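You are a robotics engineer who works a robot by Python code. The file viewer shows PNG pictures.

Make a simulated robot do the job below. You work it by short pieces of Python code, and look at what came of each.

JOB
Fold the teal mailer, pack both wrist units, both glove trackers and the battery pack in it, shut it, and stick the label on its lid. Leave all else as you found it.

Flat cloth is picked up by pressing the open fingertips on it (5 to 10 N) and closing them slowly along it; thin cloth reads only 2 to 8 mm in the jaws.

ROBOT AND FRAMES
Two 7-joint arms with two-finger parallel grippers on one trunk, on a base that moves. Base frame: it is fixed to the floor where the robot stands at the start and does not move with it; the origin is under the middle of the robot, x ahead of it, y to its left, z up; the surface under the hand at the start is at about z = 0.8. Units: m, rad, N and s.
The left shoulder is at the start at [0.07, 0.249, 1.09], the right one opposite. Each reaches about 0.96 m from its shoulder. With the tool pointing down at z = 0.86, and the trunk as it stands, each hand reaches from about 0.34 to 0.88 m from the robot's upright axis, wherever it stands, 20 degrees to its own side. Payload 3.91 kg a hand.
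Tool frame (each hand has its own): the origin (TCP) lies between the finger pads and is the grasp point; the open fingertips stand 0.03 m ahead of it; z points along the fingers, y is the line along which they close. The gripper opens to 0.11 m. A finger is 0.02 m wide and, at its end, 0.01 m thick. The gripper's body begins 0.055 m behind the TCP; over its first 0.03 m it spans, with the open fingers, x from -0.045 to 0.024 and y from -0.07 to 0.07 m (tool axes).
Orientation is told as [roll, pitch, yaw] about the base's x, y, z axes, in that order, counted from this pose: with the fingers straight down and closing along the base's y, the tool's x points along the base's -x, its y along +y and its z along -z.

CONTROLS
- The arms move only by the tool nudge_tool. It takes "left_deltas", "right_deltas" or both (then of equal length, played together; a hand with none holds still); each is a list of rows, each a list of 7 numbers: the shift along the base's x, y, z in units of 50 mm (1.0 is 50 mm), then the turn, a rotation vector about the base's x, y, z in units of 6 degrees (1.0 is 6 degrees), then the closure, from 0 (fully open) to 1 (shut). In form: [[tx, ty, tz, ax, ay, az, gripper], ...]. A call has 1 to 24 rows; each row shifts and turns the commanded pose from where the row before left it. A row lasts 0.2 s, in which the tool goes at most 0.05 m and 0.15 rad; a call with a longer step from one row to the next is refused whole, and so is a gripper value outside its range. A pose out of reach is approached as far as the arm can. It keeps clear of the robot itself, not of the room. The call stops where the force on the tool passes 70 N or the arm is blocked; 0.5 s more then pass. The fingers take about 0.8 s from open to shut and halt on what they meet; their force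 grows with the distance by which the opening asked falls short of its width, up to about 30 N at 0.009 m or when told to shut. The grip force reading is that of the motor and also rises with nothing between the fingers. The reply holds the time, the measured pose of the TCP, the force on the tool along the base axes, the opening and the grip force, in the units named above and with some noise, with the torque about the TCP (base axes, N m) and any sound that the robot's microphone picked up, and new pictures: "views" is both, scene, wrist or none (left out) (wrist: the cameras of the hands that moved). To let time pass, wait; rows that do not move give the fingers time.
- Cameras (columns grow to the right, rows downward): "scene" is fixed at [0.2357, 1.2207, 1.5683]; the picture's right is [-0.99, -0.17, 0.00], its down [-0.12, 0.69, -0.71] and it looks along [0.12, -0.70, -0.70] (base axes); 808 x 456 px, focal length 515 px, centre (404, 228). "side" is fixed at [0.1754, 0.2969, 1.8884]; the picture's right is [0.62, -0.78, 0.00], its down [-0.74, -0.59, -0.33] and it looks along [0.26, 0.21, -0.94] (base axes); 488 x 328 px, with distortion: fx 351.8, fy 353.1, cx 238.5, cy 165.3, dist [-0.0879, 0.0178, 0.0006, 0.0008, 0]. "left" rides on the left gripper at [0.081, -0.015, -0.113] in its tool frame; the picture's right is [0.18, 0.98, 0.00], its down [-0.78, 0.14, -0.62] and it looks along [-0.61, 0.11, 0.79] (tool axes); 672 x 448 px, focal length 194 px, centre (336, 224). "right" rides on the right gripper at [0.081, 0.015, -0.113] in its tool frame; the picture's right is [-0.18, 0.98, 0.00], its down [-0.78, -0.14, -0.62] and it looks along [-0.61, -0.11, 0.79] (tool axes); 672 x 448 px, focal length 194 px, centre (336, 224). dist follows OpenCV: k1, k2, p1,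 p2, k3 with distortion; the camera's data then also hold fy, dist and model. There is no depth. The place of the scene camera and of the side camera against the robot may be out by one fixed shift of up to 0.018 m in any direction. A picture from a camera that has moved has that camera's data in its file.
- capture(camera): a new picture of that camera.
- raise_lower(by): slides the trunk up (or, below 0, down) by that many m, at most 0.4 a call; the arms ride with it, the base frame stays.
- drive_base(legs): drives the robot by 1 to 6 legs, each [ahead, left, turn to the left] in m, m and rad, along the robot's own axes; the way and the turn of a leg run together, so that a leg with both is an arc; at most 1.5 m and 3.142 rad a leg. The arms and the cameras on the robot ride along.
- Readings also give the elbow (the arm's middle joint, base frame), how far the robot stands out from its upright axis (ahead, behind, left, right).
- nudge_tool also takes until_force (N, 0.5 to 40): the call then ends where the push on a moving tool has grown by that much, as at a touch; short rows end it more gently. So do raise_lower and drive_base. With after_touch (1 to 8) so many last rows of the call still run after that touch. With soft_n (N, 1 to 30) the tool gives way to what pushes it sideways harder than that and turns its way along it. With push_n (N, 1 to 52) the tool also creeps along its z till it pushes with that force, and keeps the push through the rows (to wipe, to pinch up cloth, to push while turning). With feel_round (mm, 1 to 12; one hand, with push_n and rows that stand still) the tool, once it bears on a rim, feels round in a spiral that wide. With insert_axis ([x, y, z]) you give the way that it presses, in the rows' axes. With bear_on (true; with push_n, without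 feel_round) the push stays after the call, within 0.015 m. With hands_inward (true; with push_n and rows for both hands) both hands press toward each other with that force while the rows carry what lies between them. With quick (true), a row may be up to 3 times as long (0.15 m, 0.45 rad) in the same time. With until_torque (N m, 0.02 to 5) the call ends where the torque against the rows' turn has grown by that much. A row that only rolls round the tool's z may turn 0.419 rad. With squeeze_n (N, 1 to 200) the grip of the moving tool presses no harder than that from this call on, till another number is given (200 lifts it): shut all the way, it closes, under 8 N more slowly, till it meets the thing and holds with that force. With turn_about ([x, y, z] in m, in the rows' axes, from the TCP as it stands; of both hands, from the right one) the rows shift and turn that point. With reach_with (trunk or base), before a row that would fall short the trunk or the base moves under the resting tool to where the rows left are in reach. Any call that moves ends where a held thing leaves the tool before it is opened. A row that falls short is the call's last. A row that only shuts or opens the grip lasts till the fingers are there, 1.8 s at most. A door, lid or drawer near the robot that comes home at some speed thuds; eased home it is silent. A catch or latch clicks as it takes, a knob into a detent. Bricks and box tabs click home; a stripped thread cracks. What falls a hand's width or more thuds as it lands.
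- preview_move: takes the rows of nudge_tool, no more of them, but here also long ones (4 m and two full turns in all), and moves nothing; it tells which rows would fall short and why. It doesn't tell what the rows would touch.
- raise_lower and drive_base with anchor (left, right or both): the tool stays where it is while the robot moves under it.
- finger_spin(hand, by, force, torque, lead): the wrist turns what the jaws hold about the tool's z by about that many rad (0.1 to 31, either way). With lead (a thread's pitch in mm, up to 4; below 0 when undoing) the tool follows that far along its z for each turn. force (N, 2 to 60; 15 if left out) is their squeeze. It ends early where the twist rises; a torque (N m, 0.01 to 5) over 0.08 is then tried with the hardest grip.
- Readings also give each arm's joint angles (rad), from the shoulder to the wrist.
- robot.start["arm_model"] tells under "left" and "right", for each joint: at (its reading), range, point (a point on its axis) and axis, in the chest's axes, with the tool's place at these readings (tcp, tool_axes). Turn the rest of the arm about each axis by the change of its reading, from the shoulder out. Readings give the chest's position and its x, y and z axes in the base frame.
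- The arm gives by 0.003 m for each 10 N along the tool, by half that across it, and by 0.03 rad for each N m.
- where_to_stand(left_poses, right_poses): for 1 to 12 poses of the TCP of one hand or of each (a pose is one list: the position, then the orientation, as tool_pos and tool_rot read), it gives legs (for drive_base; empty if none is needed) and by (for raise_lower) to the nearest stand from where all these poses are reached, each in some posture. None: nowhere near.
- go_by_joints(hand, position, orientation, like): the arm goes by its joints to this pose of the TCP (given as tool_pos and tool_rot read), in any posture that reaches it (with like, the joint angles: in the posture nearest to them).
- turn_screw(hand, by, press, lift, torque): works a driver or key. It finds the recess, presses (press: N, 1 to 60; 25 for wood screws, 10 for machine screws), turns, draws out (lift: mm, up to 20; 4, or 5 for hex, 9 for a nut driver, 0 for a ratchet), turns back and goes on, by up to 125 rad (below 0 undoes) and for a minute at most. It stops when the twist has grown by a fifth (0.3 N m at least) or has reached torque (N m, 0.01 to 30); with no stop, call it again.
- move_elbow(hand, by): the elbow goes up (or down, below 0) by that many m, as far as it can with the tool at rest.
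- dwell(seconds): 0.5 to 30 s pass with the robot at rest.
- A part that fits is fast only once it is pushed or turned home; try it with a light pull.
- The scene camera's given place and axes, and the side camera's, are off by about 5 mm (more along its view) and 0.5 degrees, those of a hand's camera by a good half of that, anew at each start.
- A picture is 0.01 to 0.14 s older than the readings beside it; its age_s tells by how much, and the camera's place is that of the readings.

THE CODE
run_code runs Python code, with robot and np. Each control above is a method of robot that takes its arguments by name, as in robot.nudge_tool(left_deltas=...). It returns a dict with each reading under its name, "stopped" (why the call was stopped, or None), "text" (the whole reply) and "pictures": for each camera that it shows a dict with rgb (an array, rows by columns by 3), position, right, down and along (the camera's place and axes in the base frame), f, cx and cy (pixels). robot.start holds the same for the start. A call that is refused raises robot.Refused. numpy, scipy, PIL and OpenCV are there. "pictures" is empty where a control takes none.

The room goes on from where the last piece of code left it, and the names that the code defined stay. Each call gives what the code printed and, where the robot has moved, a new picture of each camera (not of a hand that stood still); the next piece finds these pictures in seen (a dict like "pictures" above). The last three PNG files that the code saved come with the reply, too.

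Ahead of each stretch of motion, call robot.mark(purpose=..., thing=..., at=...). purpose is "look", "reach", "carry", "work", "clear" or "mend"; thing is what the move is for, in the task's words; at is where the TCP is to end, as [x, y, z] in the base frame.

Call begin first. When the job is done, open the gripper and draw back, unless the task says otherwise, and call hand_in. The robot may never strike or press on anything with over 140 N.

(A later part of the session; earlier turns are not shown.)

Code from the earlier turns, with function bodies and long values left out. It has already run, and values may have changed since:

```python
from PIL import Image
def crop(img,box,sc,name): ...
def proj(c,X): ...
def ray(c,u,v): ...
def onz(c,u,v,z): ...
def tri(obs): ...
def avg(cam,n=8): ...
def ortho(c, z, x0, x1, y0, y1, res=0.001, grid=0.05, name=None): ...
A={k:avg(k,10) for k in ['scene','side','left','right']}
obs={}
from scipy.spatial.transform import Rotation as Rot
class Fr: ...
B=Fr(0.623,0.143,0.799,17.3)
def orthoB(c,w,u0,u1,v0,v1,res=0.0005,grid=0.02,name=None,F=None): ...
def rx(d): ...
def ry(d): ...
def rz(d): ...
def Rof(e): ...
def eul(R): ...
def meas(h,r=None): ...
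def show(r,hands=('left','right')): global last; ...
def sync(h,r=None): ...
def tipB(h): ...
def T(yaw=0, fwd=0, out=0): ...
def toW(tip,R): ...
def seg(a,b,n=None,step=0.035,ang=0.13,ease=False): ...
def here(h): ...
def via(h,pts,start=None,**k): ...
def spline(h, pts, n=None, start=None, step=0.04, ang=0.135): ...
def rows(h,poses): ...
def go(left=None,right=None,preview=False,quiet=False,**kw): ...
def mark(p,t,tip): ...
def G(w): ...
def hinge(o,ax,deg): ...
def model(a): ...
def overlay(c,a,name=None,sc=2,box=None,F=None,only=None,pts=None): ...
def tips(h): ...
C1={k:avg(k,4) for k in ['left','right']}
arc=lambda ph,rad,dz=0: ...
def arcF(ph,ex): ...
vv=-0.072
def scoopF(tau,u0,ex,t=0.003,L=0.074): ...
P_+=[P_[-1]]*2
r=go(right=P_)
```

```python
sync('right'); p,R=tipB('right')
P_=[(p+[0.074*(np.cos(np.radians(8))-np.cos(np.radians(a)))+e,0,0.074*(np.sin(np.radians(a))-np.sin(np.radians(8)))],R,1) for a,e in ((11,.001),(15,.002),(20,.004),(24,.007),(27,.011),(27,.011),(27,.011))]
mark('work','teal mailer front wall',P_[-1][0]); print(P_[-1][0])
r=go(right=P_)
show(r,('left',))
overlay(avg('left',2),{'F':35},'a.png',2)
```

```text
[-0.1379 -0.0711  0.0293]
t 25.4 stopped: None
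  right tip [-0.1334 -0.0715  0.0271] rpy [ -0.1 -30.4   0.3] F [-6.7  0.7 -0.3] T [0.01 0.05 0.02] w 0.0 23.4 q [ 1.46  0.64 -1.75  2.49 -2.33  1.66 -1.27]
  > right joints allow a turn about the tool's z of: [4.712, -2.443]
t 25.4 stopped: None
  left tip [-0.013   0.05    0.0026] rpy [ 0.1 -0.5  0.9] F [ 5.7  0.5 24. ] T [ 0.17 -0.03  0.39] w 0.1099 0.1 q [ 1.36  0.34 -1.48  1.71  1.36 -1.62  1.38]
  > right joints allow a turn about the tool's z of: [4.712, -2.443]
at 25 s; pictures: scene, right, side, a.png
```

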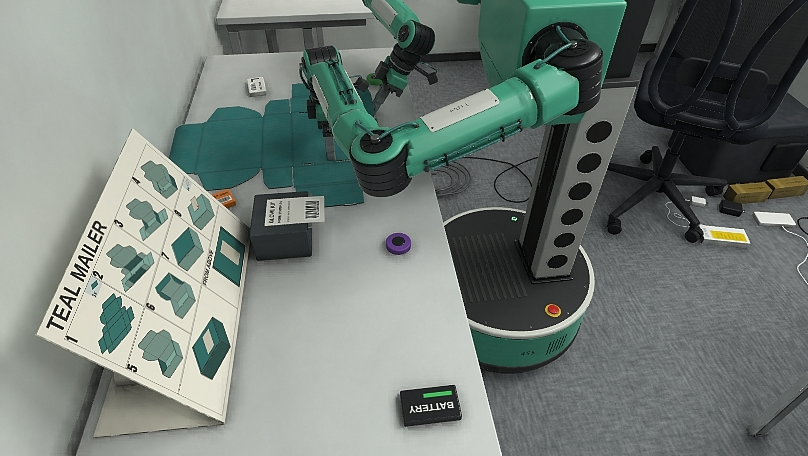

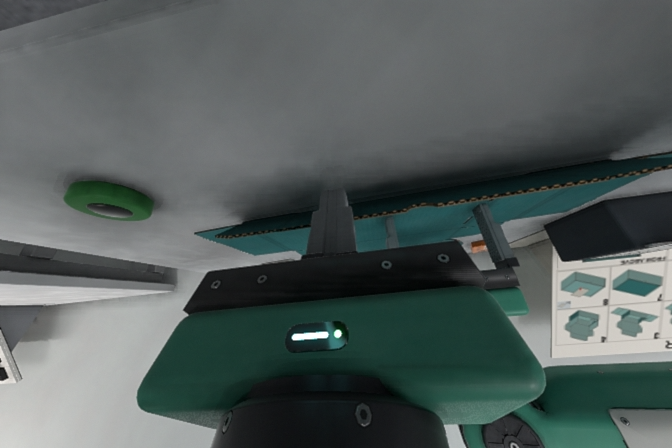

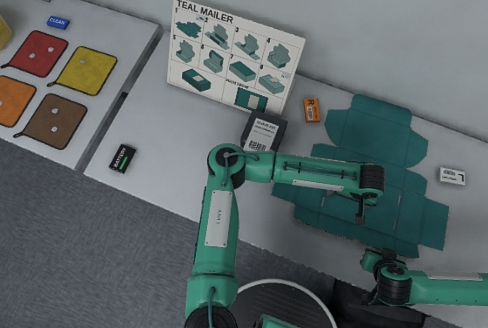

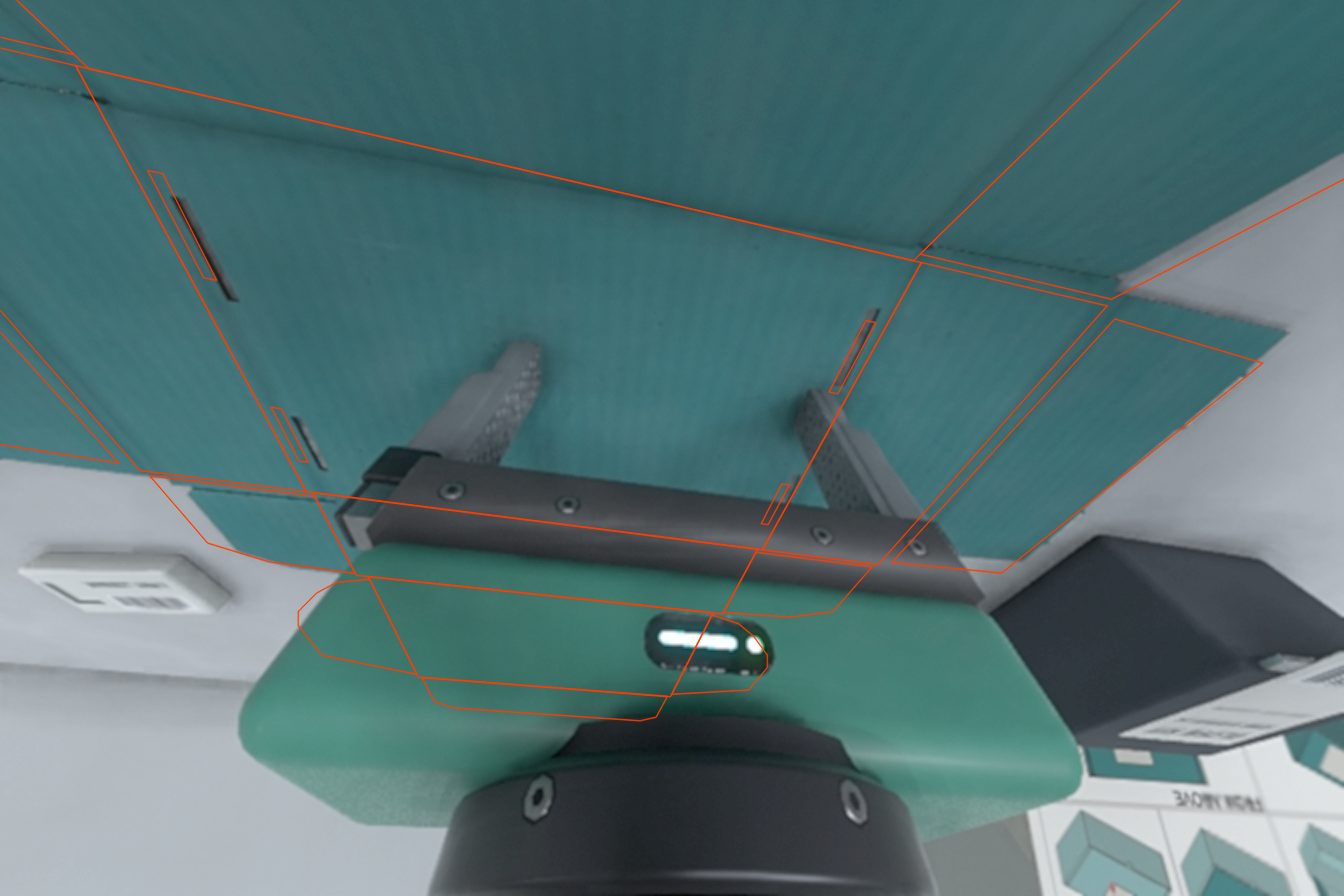

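```python
from scipy.optimize import least_squares
Fe={'FL':(-.0815,.122),'FR':(-.0815,-.122),'BR':(.0815,-.122),'BL':(.0815,.122),'LIf':(-.073,.278),'LIb':(.073,.278),'RIf':(-.073,-.278),'RIb':(.073,-.278),'FWl':(-.154,.12),'FWr':(-.154,-.12),'eFL':(-.136,.195),'eFR':(-.136,-.195),'nL':(-.154,.011),'nR':(-.154,-.011),'LOf':(-.08,.1985),'LOb':(.08,.1985),'eBL':(.137,.195),
 'sRf0':(-.058,-.1165),'sRf1':(-.027,-.1165),'sRb0':(.027,-.1165),'sRb1':(.058,-.1165),'sLf0':(-.058,.1165),'sLf1':(-.027,.1165),'lidFL':(.309,.112),'lidFR':(.309,-.112),'dRf':(.281,-.181),'dLf':(.281,.181),'eFRb':(-.083,-.195),'eFLb':(-.083,.195)}
OB=[]
for k,o in obs.items():
    for n,u,v in o:
        if k in Fe and not (k=='eBL' and n=='scene'): OB.append((n,A[n],k,u,v))
for k,(u,v) in {'sRf0':(214,173),'sRf1':(260,273),'sRb0':(310,390),'sRb1':(333,444),'sLf0':(859,301),'sLf1':(828,372),'FR':(162,82),'FL':(899,240),'LIf':(1227,334),'eFL':(1215,91)}.items(): OB.append(('left',C1['left'],k,u/2,v/2))
for k,(u,v) in {'nR':(704,192),'nL':(779,180),'FWl':(1195,115),'eFR':(165,317),'FL':(1072,310),'LOf':(1319,279)}.items(): OB.append(('right',C1['right'],k,200+u/3,130+v/3))
# side camera: points read off its first top view
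for k,(q,rw) in {'LIf':(597,682),'LIb':(561,540),'eFL':(702,716),'FL':(753,645),'BL':(708,486),'dLf':(596,311),'dRf':(938,207),'eFR':(1078,603),'nL':(884,678),'nR':(906,672),'eBL':(622,455)}.items():
    u,v=proj(A['side'],[1.15-rw*.001,1.0-q*.001,0.8])[0]; OB.append(('side',A['side'],k,u,v))
def fixc(c,x):
    M=np.array([c['right'],c['down'],c['along']]).T
    d=dict(c); d['position']=c['position']+M@x[:3]; M2=M@Rot.from_rotvec(x[3:]).as_matrix()
    d['right'],d['down'],d['along']=M2.T; return d
names=['left','right','scene','side']
def res(x):
    F=Fr(0.623+x[24],0.143+x[25],0.7995,17.3+x[26]); out=[]
    for n,c,k,u,v in OB:
        i=names.index(n); out+=list((proj(fixc(c,x[6*i:6*i+6]),F.w([*Fe[k],0.003]))[0]-[u,v])/0.8)
    for i in range(4): out+=list(x[6*i:6*i+3]/(0.003 if i<2 else 0.012))+list(x[6*i+3:6*i+6]/(0.005 if i<2 else 0.009))
    out.append((B.b(F.w([-.154,-.1,0]))[0]+0.1562)/0.001)
    return np.array(out)
s=least_squares(res,np.zeros(27),loss='soft_l1'); x=s.x
CAL={n:x[6*i:6*i+6] for i,n in enumerate(names)}; print(CAL,x[24:],np.sqrt(np.mean(s.fun**2)))
def cam(n,k=3): return fixc(avg(n,k),CAL[n])
HZ=0.003
M=Fr(0.623+x[24],0.143+x[25],0.7995,17.3+x[26])   # the mailer's frame, B stays the table frame
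def fitM(lst,M0):
    def rs(y):
        F=Fr(y[0],y[1],0.7995,y[2]); return np.concatenate([proj(c,F.w([*Fe[k],0.003] if isinstance(k,str) else k))[0]-[u,v] for c,k,u,v in lst])
    s=least_squares(rs,[M0.o[0],M0.o[1],M0.deg]); F=Fr(s.x[0],s.x[1],0.7995,s.x[2]); print('M',B.b(F.o),round(F.deg-17.3,2),s.fun.round(1)); return F
cl=cam('left')
M=fitM([(cl,k,u/2,v/2) for k,(u,v) in {'sRf0':(177,197),'sRf1':(234,299),'sRb0':(296,417),'sRb1':(324,467),'sLf0':(876,311),'FR':(104,101),'LIf':(1286,332)}.items()],M)
overlay(cam('scene'),{'F':40},'a.png',5,(160,60,440,230),F=M)
overlay(cam('side'),{'F':40},'b.png',6,(260,80,488,280),F=M)
overlay(cam('right'),{'F':40},'c.png',3,(180,130,672,330),F=M)
```

```text
{'left': array([-0.0019,  0.0039,  0.    ,  0.0057, -0.0011,  0.0001]), 'right': array([ 0.0006, -0.0021, -0.0018, -0.0003, -0.0021, -0.0021]), 'scene': array([ 0.003 , -0.0035, -0.0056, -0.0018,  0.0027, -0.0068]), 'side': array([ 0.0041,  0.008 ,  0.0012,  0.0001,  0.0017, -0.0068])} [-0.003   0.0003  0.1102] 0.7400107731561962
M [0.0045 0.0021 0.0005] 2.49 [-0.   1.5 -1.7  0.5  0.1  2.7 -0.2  3.3  0.7  1.1 -1.4 -2.3  3.2  3.2]
at 25 s; pictures: a.png, b.png, c.png
```

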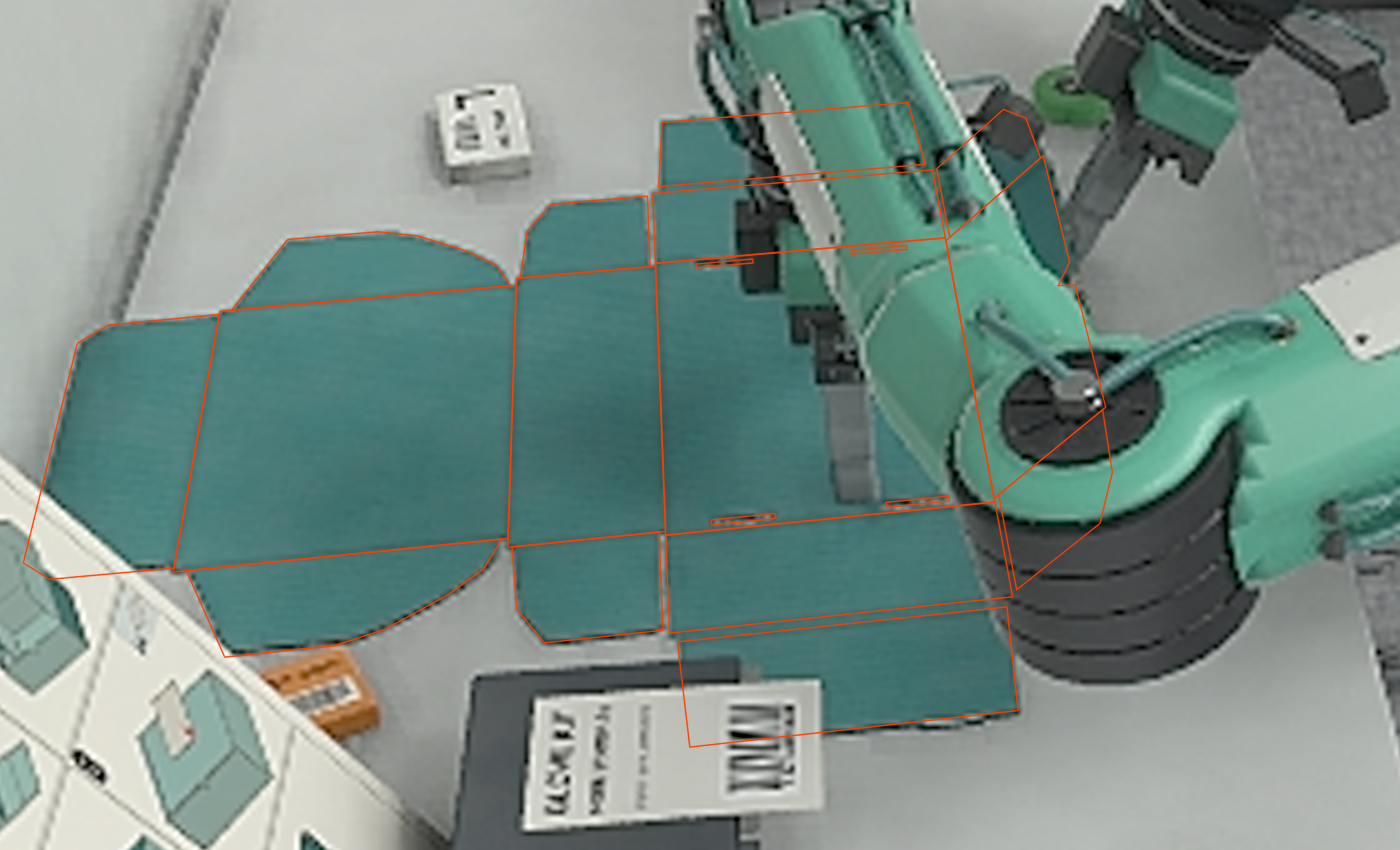

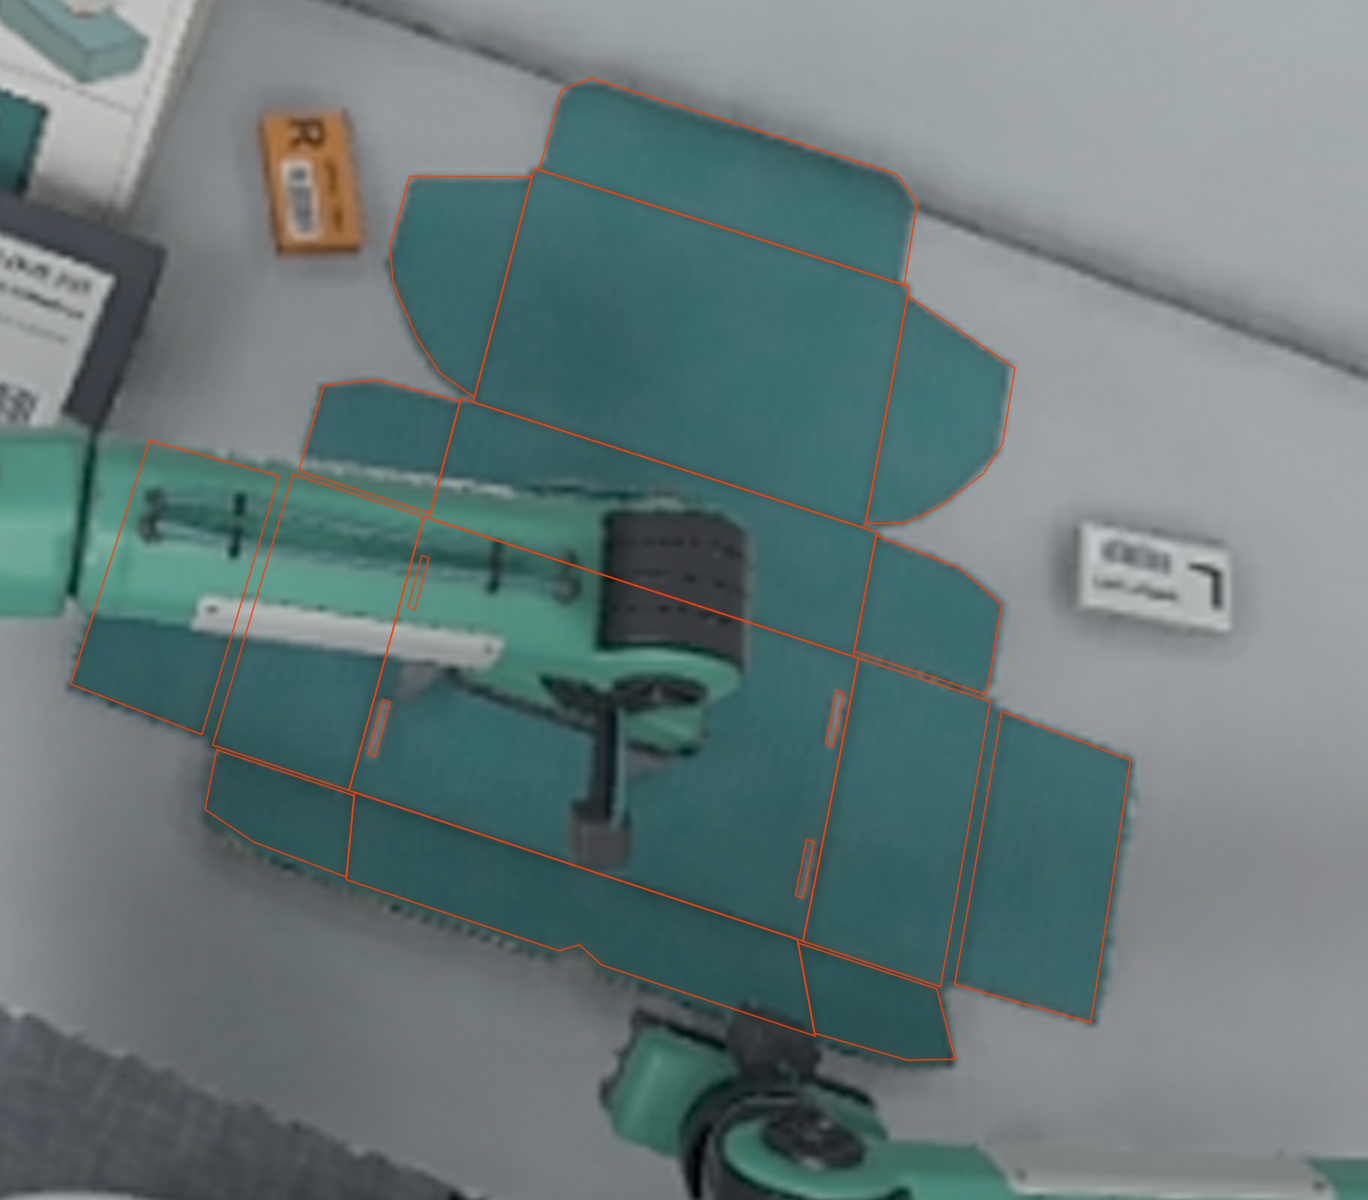

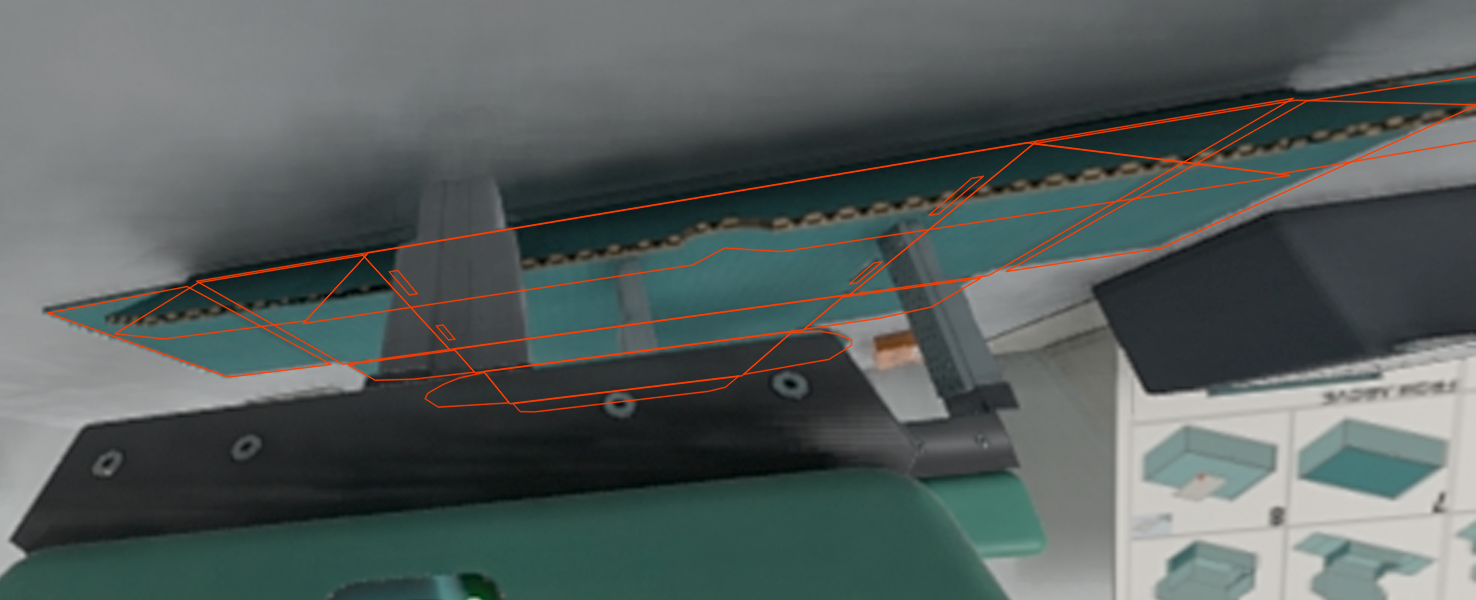

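```python
sync('right'); p,R=tipB('right')
def pushF(th,rad=0.061,v=-0.072):
    a=np.radians(30); t=np.radians(th)
    return (np.array([-0.0725-rad*np.cos(t)-0.01*np.cos(a),v,0.003+rad*np.sin(t)-0.01*np.sin(a)]),T(0,30),1)
print(p,pushF(29)[0])
P_=[pushF(a) for a in (36,44,53,62,71,80,87,87,87)]
mark('work','teal mailer front wall',pushF(120)[0])
r=go(right=P_)
P_=[pushF(a) for a in (95,104,113,120,120,120)]
r=go(right=P_)
show(r,('left',))
overlay(cam('side'),{'F':123},'b.png',6,(260,140,488,280),F=M)
```

```text
[-0.1334 -0.0715  0.0271] [-0.1345 -0.072   0.0276]
t 27.3 stopped: None
  right tip [-0.0846 -0.0706  0.0576] rpy [ -0.3 -30.3  -0.2] F [-3.8 -0.3  0.4] T [0.01 0.09 0.01] w 0.0 22.9 q [ 1.56  0.66 -1.7   2.39 -2.19  1.58 -1.39]
  > right joints allow a turn about the tool's z of: [4.712, -2.094]
t 28.6 stopped: None
  right tip [-0.0519 -0.07    0.052 ] rpy [ -0.2 -30.4  -0.2] F [-3.8 -0.4  0.5] T [ 0.01  0.05 -0.01] w 0.0 23.4 q [ 1.55  0.67 -1.7   2.3  -2.21  1.52 -1.46]
  > right joints allow a turn about the tool's z of: [4.887, -2.094]
t 28.6 stopped: None
  left tip [-0.0131  0.0501  0.0026] rpy [ 0.1 -0.5  0.9] F [ 5.   1.3 24.3] T [ 0.13 -0.09  0.34] w 0.1099 0.0 q [ 1.36  0.34 -1.48  1.72  1.37 -1.62  1.38]
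  > right joints allow a turn about the tool's z of: [4.887, -2.094]
at 29 s; pictures: scene, right, side, b.png
```

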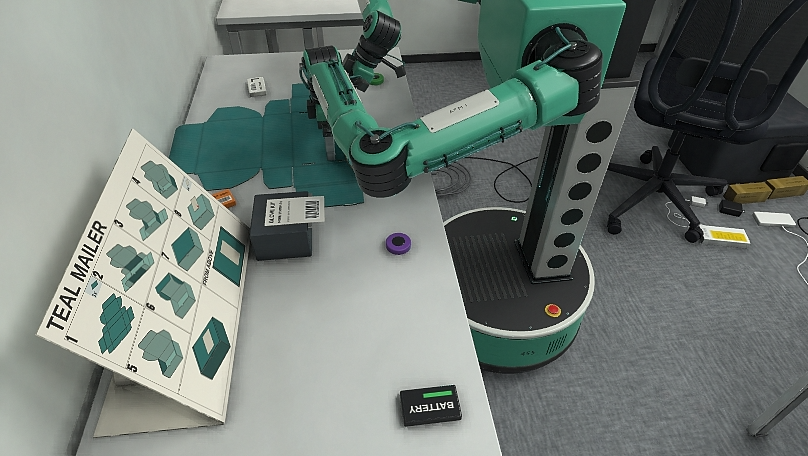

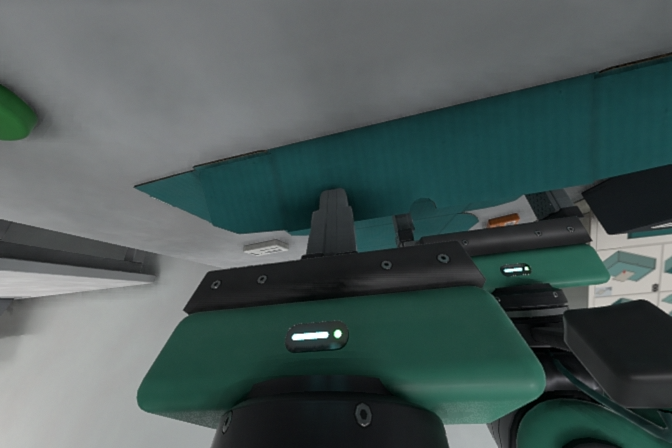

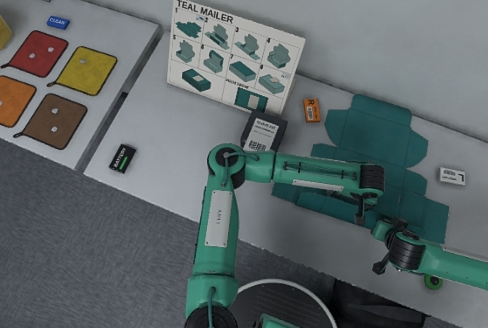

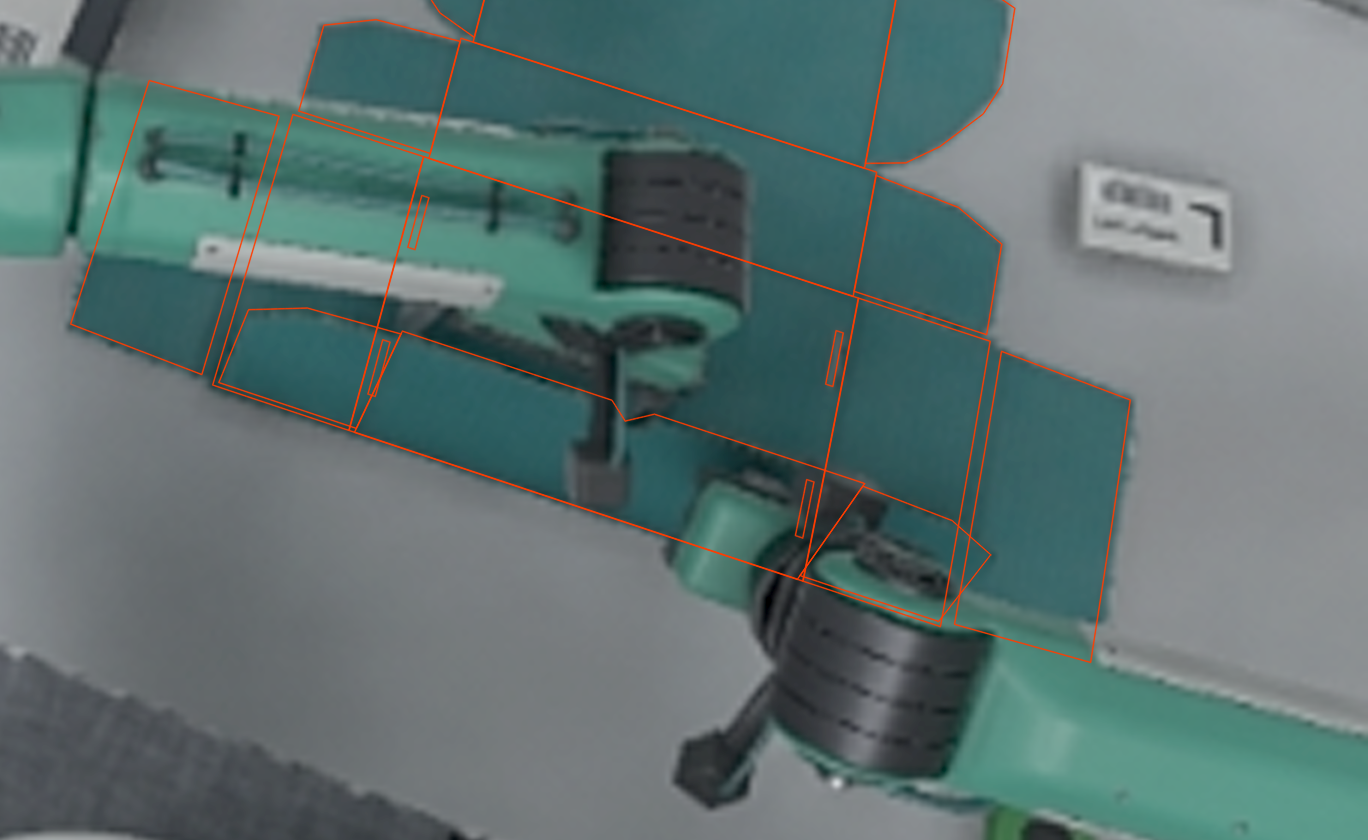

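```python
mark('work','teal mailer front wall',pushF(87)[0])
r=go(right=[pushF(a) for a in (112,103,103,103)])
r=go(right=[pushF(a) for a in (95,87,87,87)])
show(r,('left',))
overlay(cam('right'),{'F':90},'a.png',2,F=M,only=['F','eFL','eFR'])
```

```text
t 29.5 stopped: None
  right tip [-0.0672 -0.0713  0.0575] rpy [ -0.1 -30.5  -0.5] F [-1.5 -0.5  1.6] T [-0.02  0.01 -0.02] w 0.0 22.8 q [ 1.56  0.67 -1.69  2.34 -2.2   1.56 -1.43]
  > right joints allow a turn about the tool's z of: [4.887, -2.094]
t 30.4 stopped: None
  right tip [-0.085  -0.0715  0.0578] rpy [ -0.1 -30.5  -0.5] F [-0.9 -0.1  0.8] T [0.01 0.02 0.  ] w 0.0 22.5 q [ 1.56  0.67 -1.69  2.39 -2.2   1.58 -1.39]
  > right joints allow a turn about the tool's z of: [4.712, -2.094]
t 30.4 stopped: None
  left tip [-0.0131  0.0501  0.0026] rpy [ 0.1 -0.5  0.9] F [ 4.5  1.4 24.7] T [ 0.13 -0.05  0.31] w 0.1099 0.1 q [ 1.36  0.34 -1.48  1.72  1.37 -1.62  1.38]
  > right joints allow a turn about the tool's z of: [4.712, -2.094]
at 30 s; pictures: scene, right, side, a.png
```

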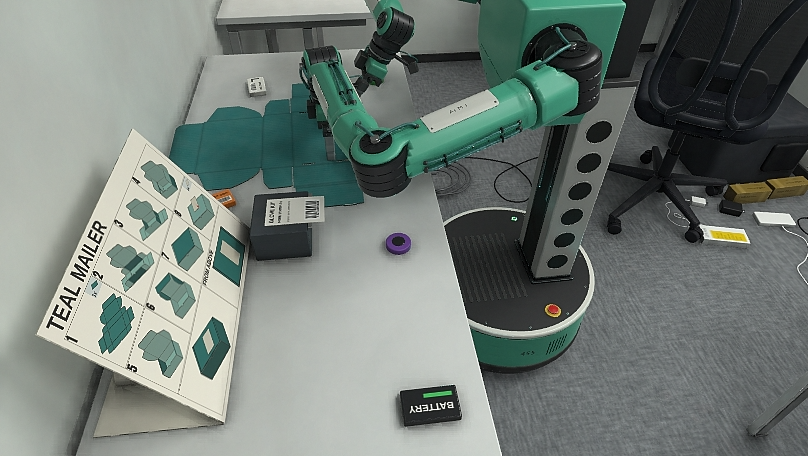

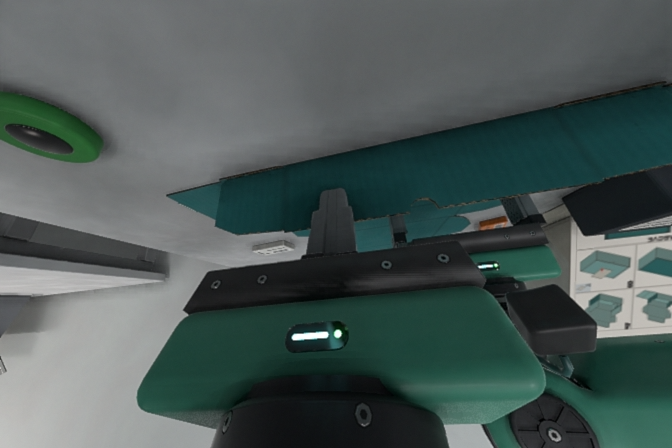

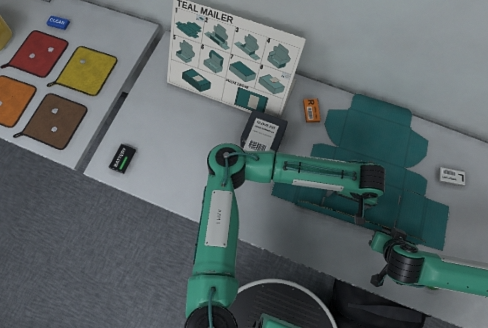

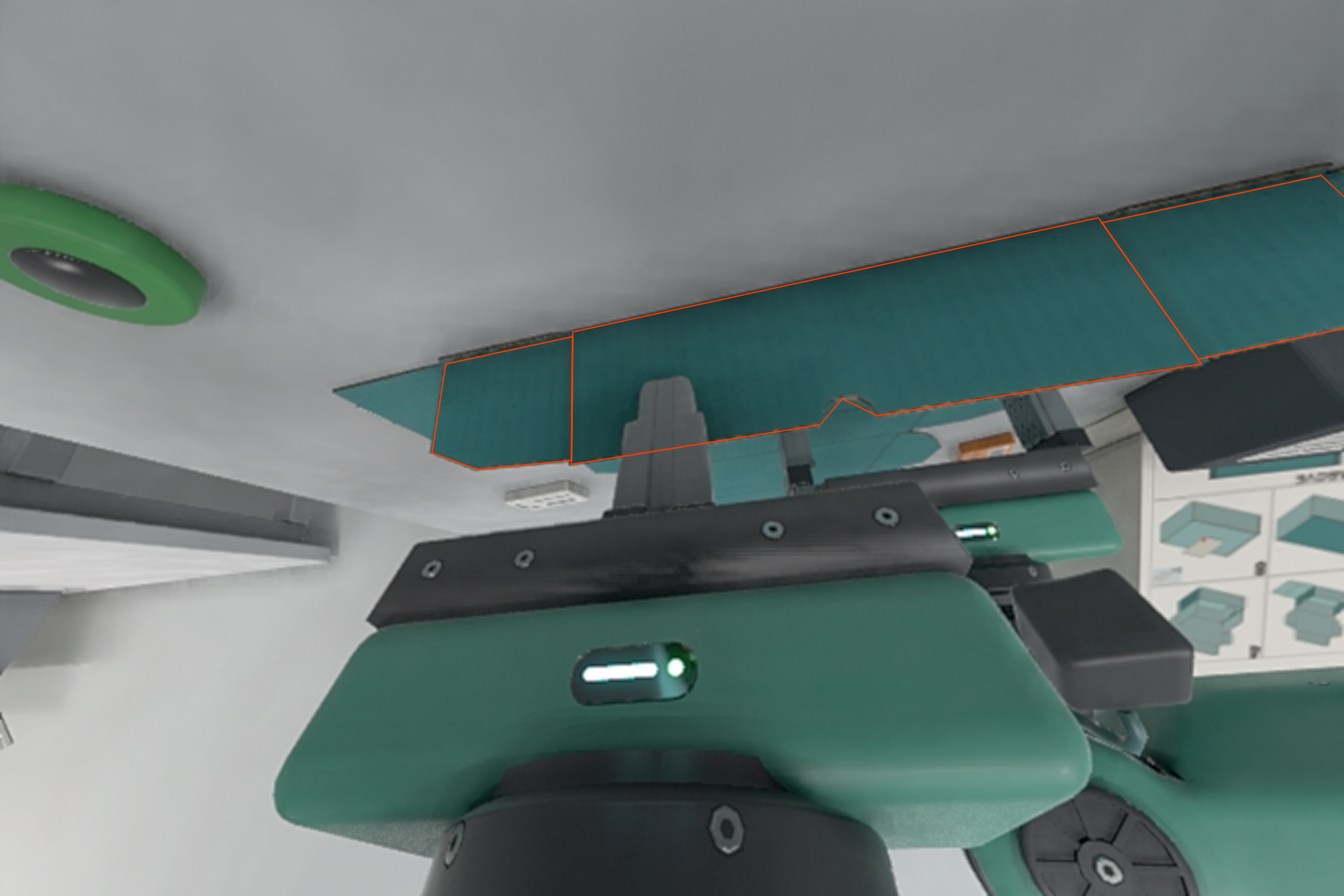

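```python
mark('clear','teal mailer front wall',pushF(66)[0])
r=go(right=[pushF(a) for a in (77,66,66,66)])
cr=cam('right')
ims=[overlay(cr,{'F':a},None,2,(150,120,672,260),F=M,only=['F','eFL','eFR']) for a in (70,78,86)]
Image.fromarray(np.vstack(ims)).save('a.png')
```

```text
t 31.4 stopped: None
  right tip [-0.1049 -0.0709  0.0545] rpy [ -0.1 -30.5  -0.5] F [0.6 0.5 0.8] T [-0.02  0.02  0.03] w 0.0 23.4 q [ 1.54  0.66 -1.7   2.44 -2.22  1.62 -1.34]
  > right joints allow a turn about the tool's z of: [4.712, -2.269]
at 31 s; pictures: scene, right, side, a.png
```

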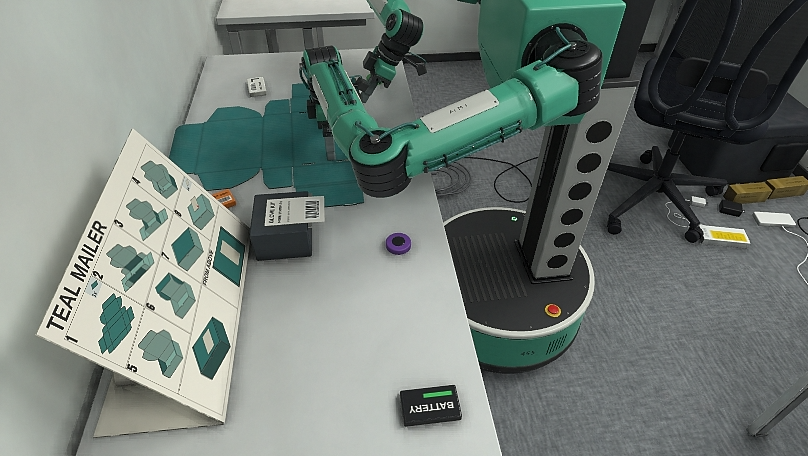

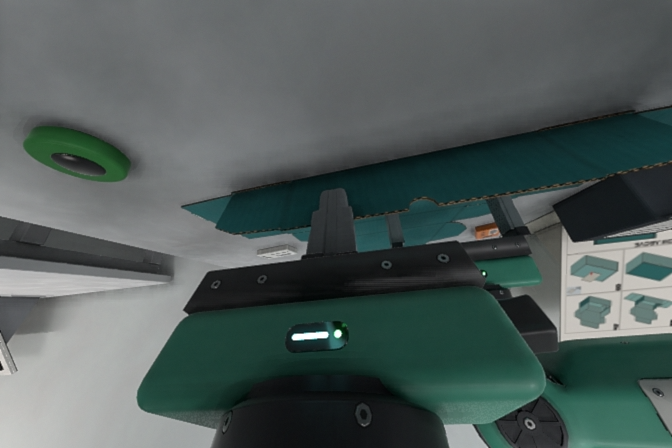

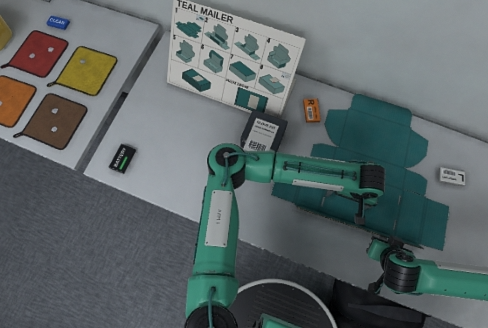

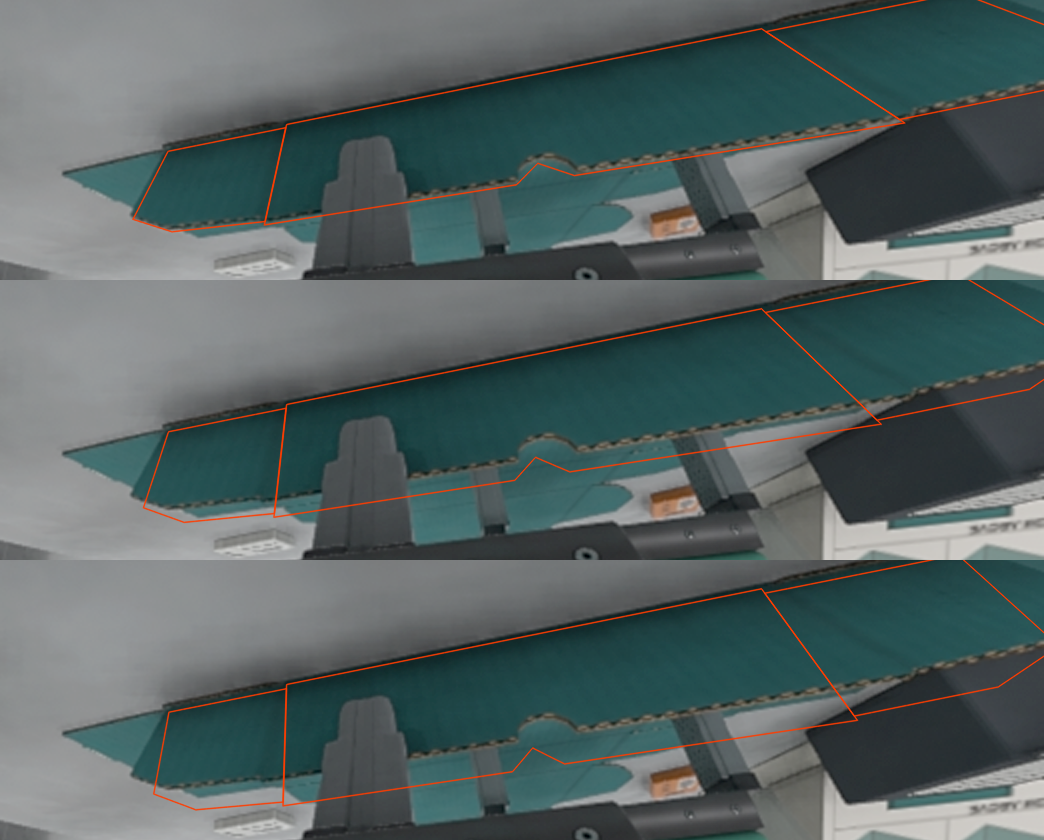

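```python
sync('left'); p,R=tipB('left')
mark('reach','teal mailer floor',(0.04,0.045,0.006))
# the commanded pose lies about 7 mm under the measured one while it presses
P_=spline('left',[(p+[0,0,0.016],R,0),((0.03,0.046,0.024),T(2.5,12),0),((0.04,0.045,0.017),T(2.5,15),0)],n=6)
r=go(left=P_)
sync('left'); p,R=tipB('left')
mark('work','teal mailer floor',(0.04,0.045,0.006))
r=go(left=via('left',[((0.04,0.045,0.004),T(2.5,15),0,2)]))
r=go(left=[here('left')]*3,push_n=42,bear_on=True)
overlay(cam('left'),{'F':66},'a.png',2,F=M)
overlay(cam('right'),{'F':66},'b.png',2,(150,120,672,260),F=M,only=['F','eFL','eFR'])
```

```text
t 33.2 stopped: None
  left tip [0.036  0.0476 0.0079] rpy [ -0.4 -14.6   1.7] F [0.4 1.  1.4] T [ 0.1   0.01 -0.03] w 0.1101 0.1 q [ 1.38  0.33 -1.51  1.72  1.14 -1.55  1.41]
  > left joints allow a turn about the tool's z of: [4.538, -1.92]
t 34.0 stopped: None
  left tip [0.0385 0.0457 0.0067] rpy [ -0.1 -14.7   2.5] F [-5.3  4.2 11.1] T [0.4  0.2  0.12] w 0.1101 0.1 q [ 1.38  0.32 -1.52  1.71  1.14 -1.55  1.42]
  > left joints allow a turn about the tool's z of: [4.538, -1.92]
t 34.8 stopped: None
  left tip [0.0385 0.0458 0.0063] rpy [ -0.  -14.5   2.5] F [-16.4   8.6  37.7] T [0.56 0.62 0.31] w 0.1101 0.0 q [ 1.38  0.32 -1.51  1.69  1.14 -1.55  1.41]
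  > left joints allow a turn about the tool's z of: [4.538, -2.094]
at 35 s; pictures: scene, left, side, a.png, b.png
```

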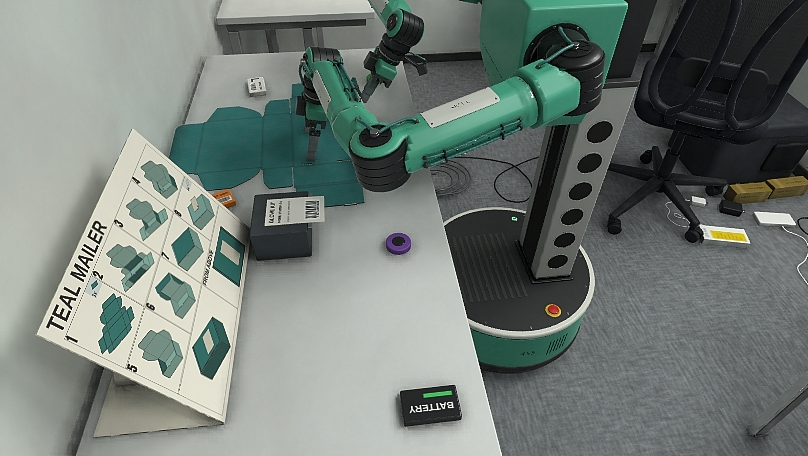

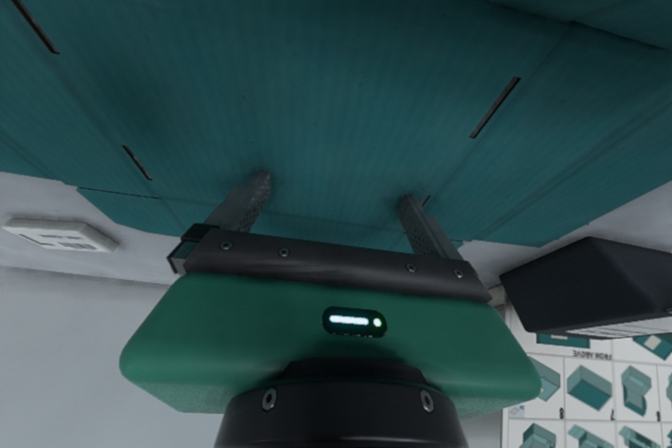

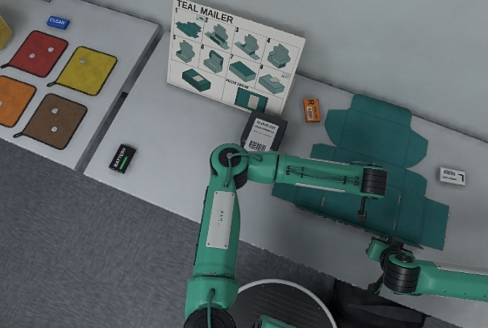

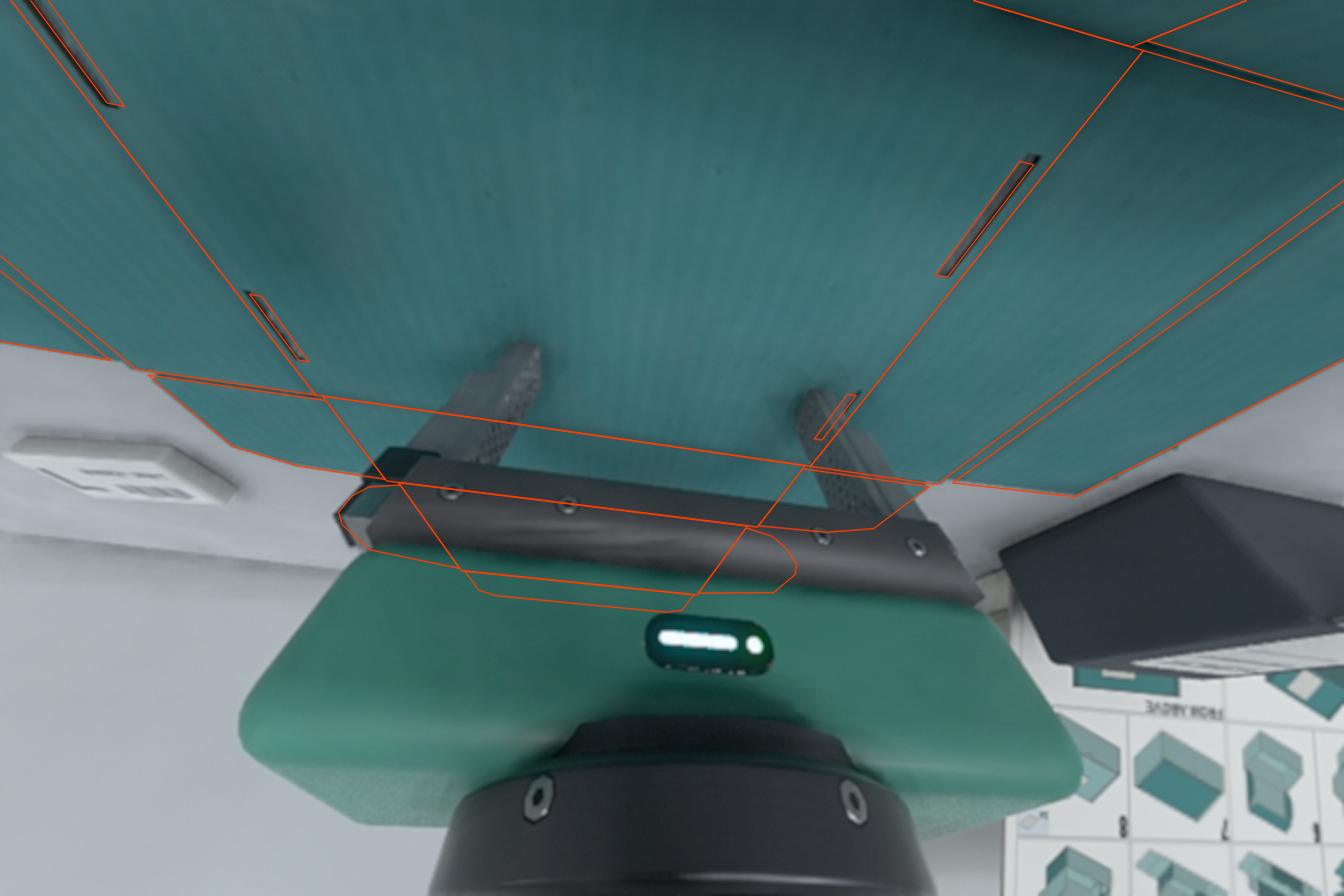

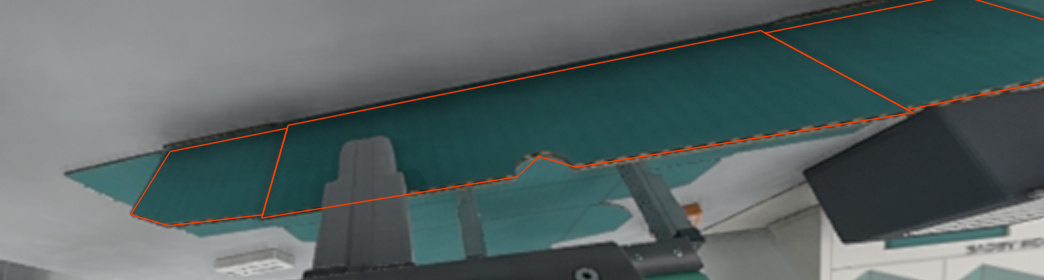

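```python
mark('work','teal mailer front wall',pushF(147,v=-0.088)[0])
P_=[pushF(66,v=-0.08),pushF(72,v=-0.088)]+[pushF(a,v=-0.088) for a in (85,100,115,128,139,147,147,147,147)]
r=go(right=P_)
mark('clear','teal mailer front wall',pushF(72,v=-0.088)[0])
r=go(right=[pushF(a,v=-0.088) for a in (135,118,100,85,70,70)])
cr=cam('right')
ims=[overlay(cr,{'F':a},None,2,(150,120,672,260),F=M,only=['F','eFL','eFR']) for a in (78,84,90,96)]
Image.fromarray(np.vstack(ims)).save('a.png')
```

```text
t 37.1 stopped: None
  right tip [-0.0326 -0.0855  0.0361] rpy [ -0.  -30.9  -0.3] F [-5.1  1.8  7.1] T [ 0.07 -0.11  0.06] w 0.0 23.0 q [ 1.52  0.71 -1.71  2.25 -2.25  1.46 -1.53]
  > right joints allow a turn about the tool's z of: [5.236, -1.92]
t 39.6 stopped: None
  right tip [-0.1005 -0.087   0.0559] rpy [  0.1 -30.5  -0.3] F [-0.3  0.4  0.9] T [ 0.05  0.02 -0.01] w 0.0 23.4 q [ 1.54  0.72 -1.69  2.44 -2.22  1.59 -1.4 ]
  > right joints allow a turn about the tool's z of: [4.712, -2.094]
at 40 s; pictures: scene, right, side, a.png
```

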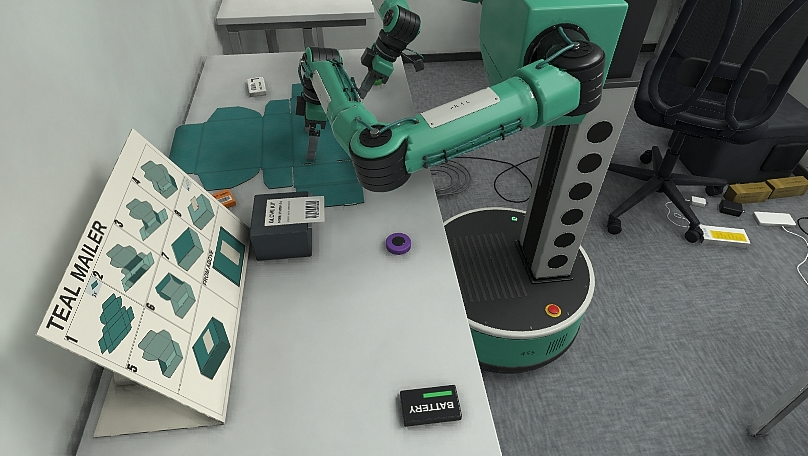

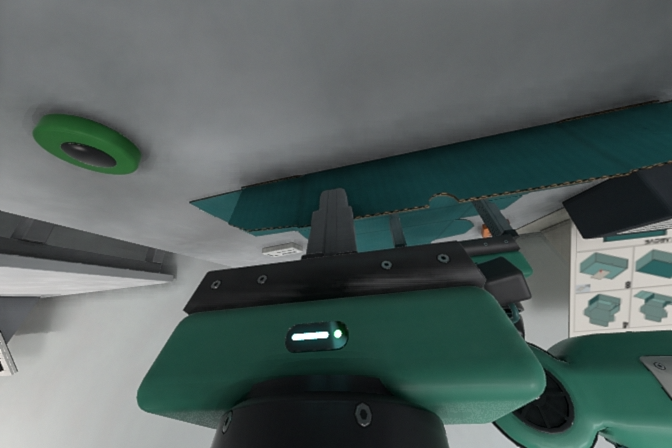

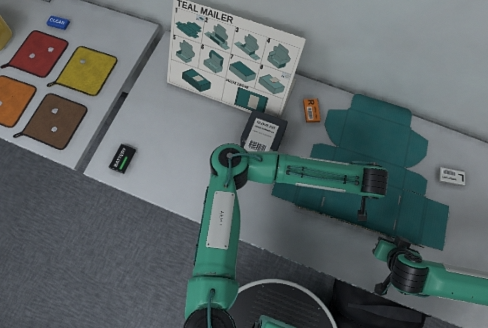

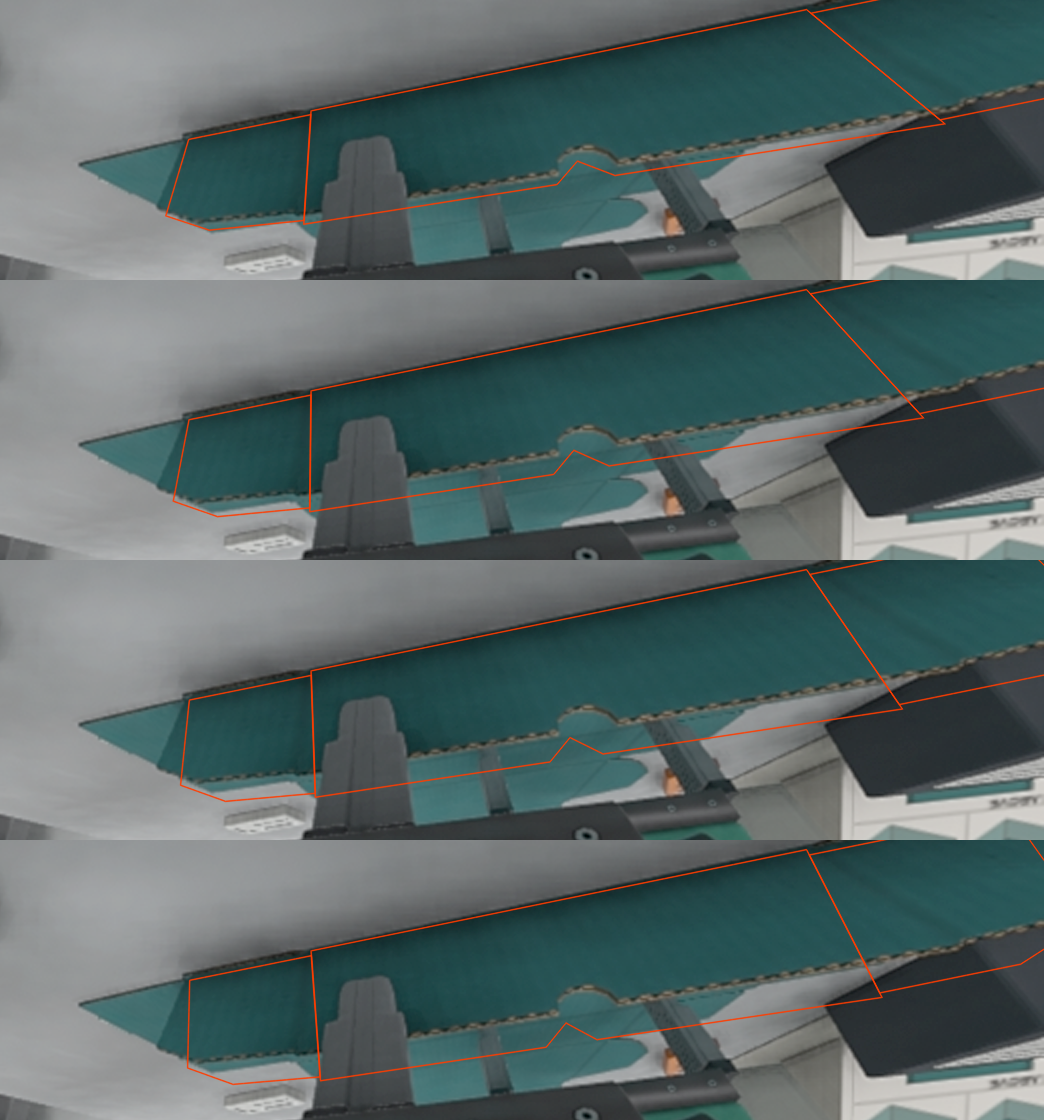

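```python
mark('clear','teal mailer front wall',(-0.135,-0.12,0.065))
r=go(right=spline('right',[((-0.120,-0.09,0.052),T(0,24),1),((-0.138,-0.115,0.062),T(0,16),1)],n=5))
cr=cam('right')
ims=[overlay(cr,{'F':a},None,2,(150,120,672,260),F=M,only=['F','eFL','eFR']) for a in (45,55,65,75)]
Image.fromarray(np.vstack(ims)).save('a.png')
```

```text
t 40.9 stopped: None
  right tip [-0.1363 -0.1146  0.0625] rpy [  0.3 -16.4  -0.4] F [-0.1  0.   0.1] T [-0.01 -0.05 -0.05] w 0.0 23.5 q [ 1.57  0.82 -1.63  2.44 -1.9   1.55 -1.51]
  > right joints allow a turn about the tool's z of: [4.712, -1.571]
at 41 s; pictures: scene, right, side, a.png
```

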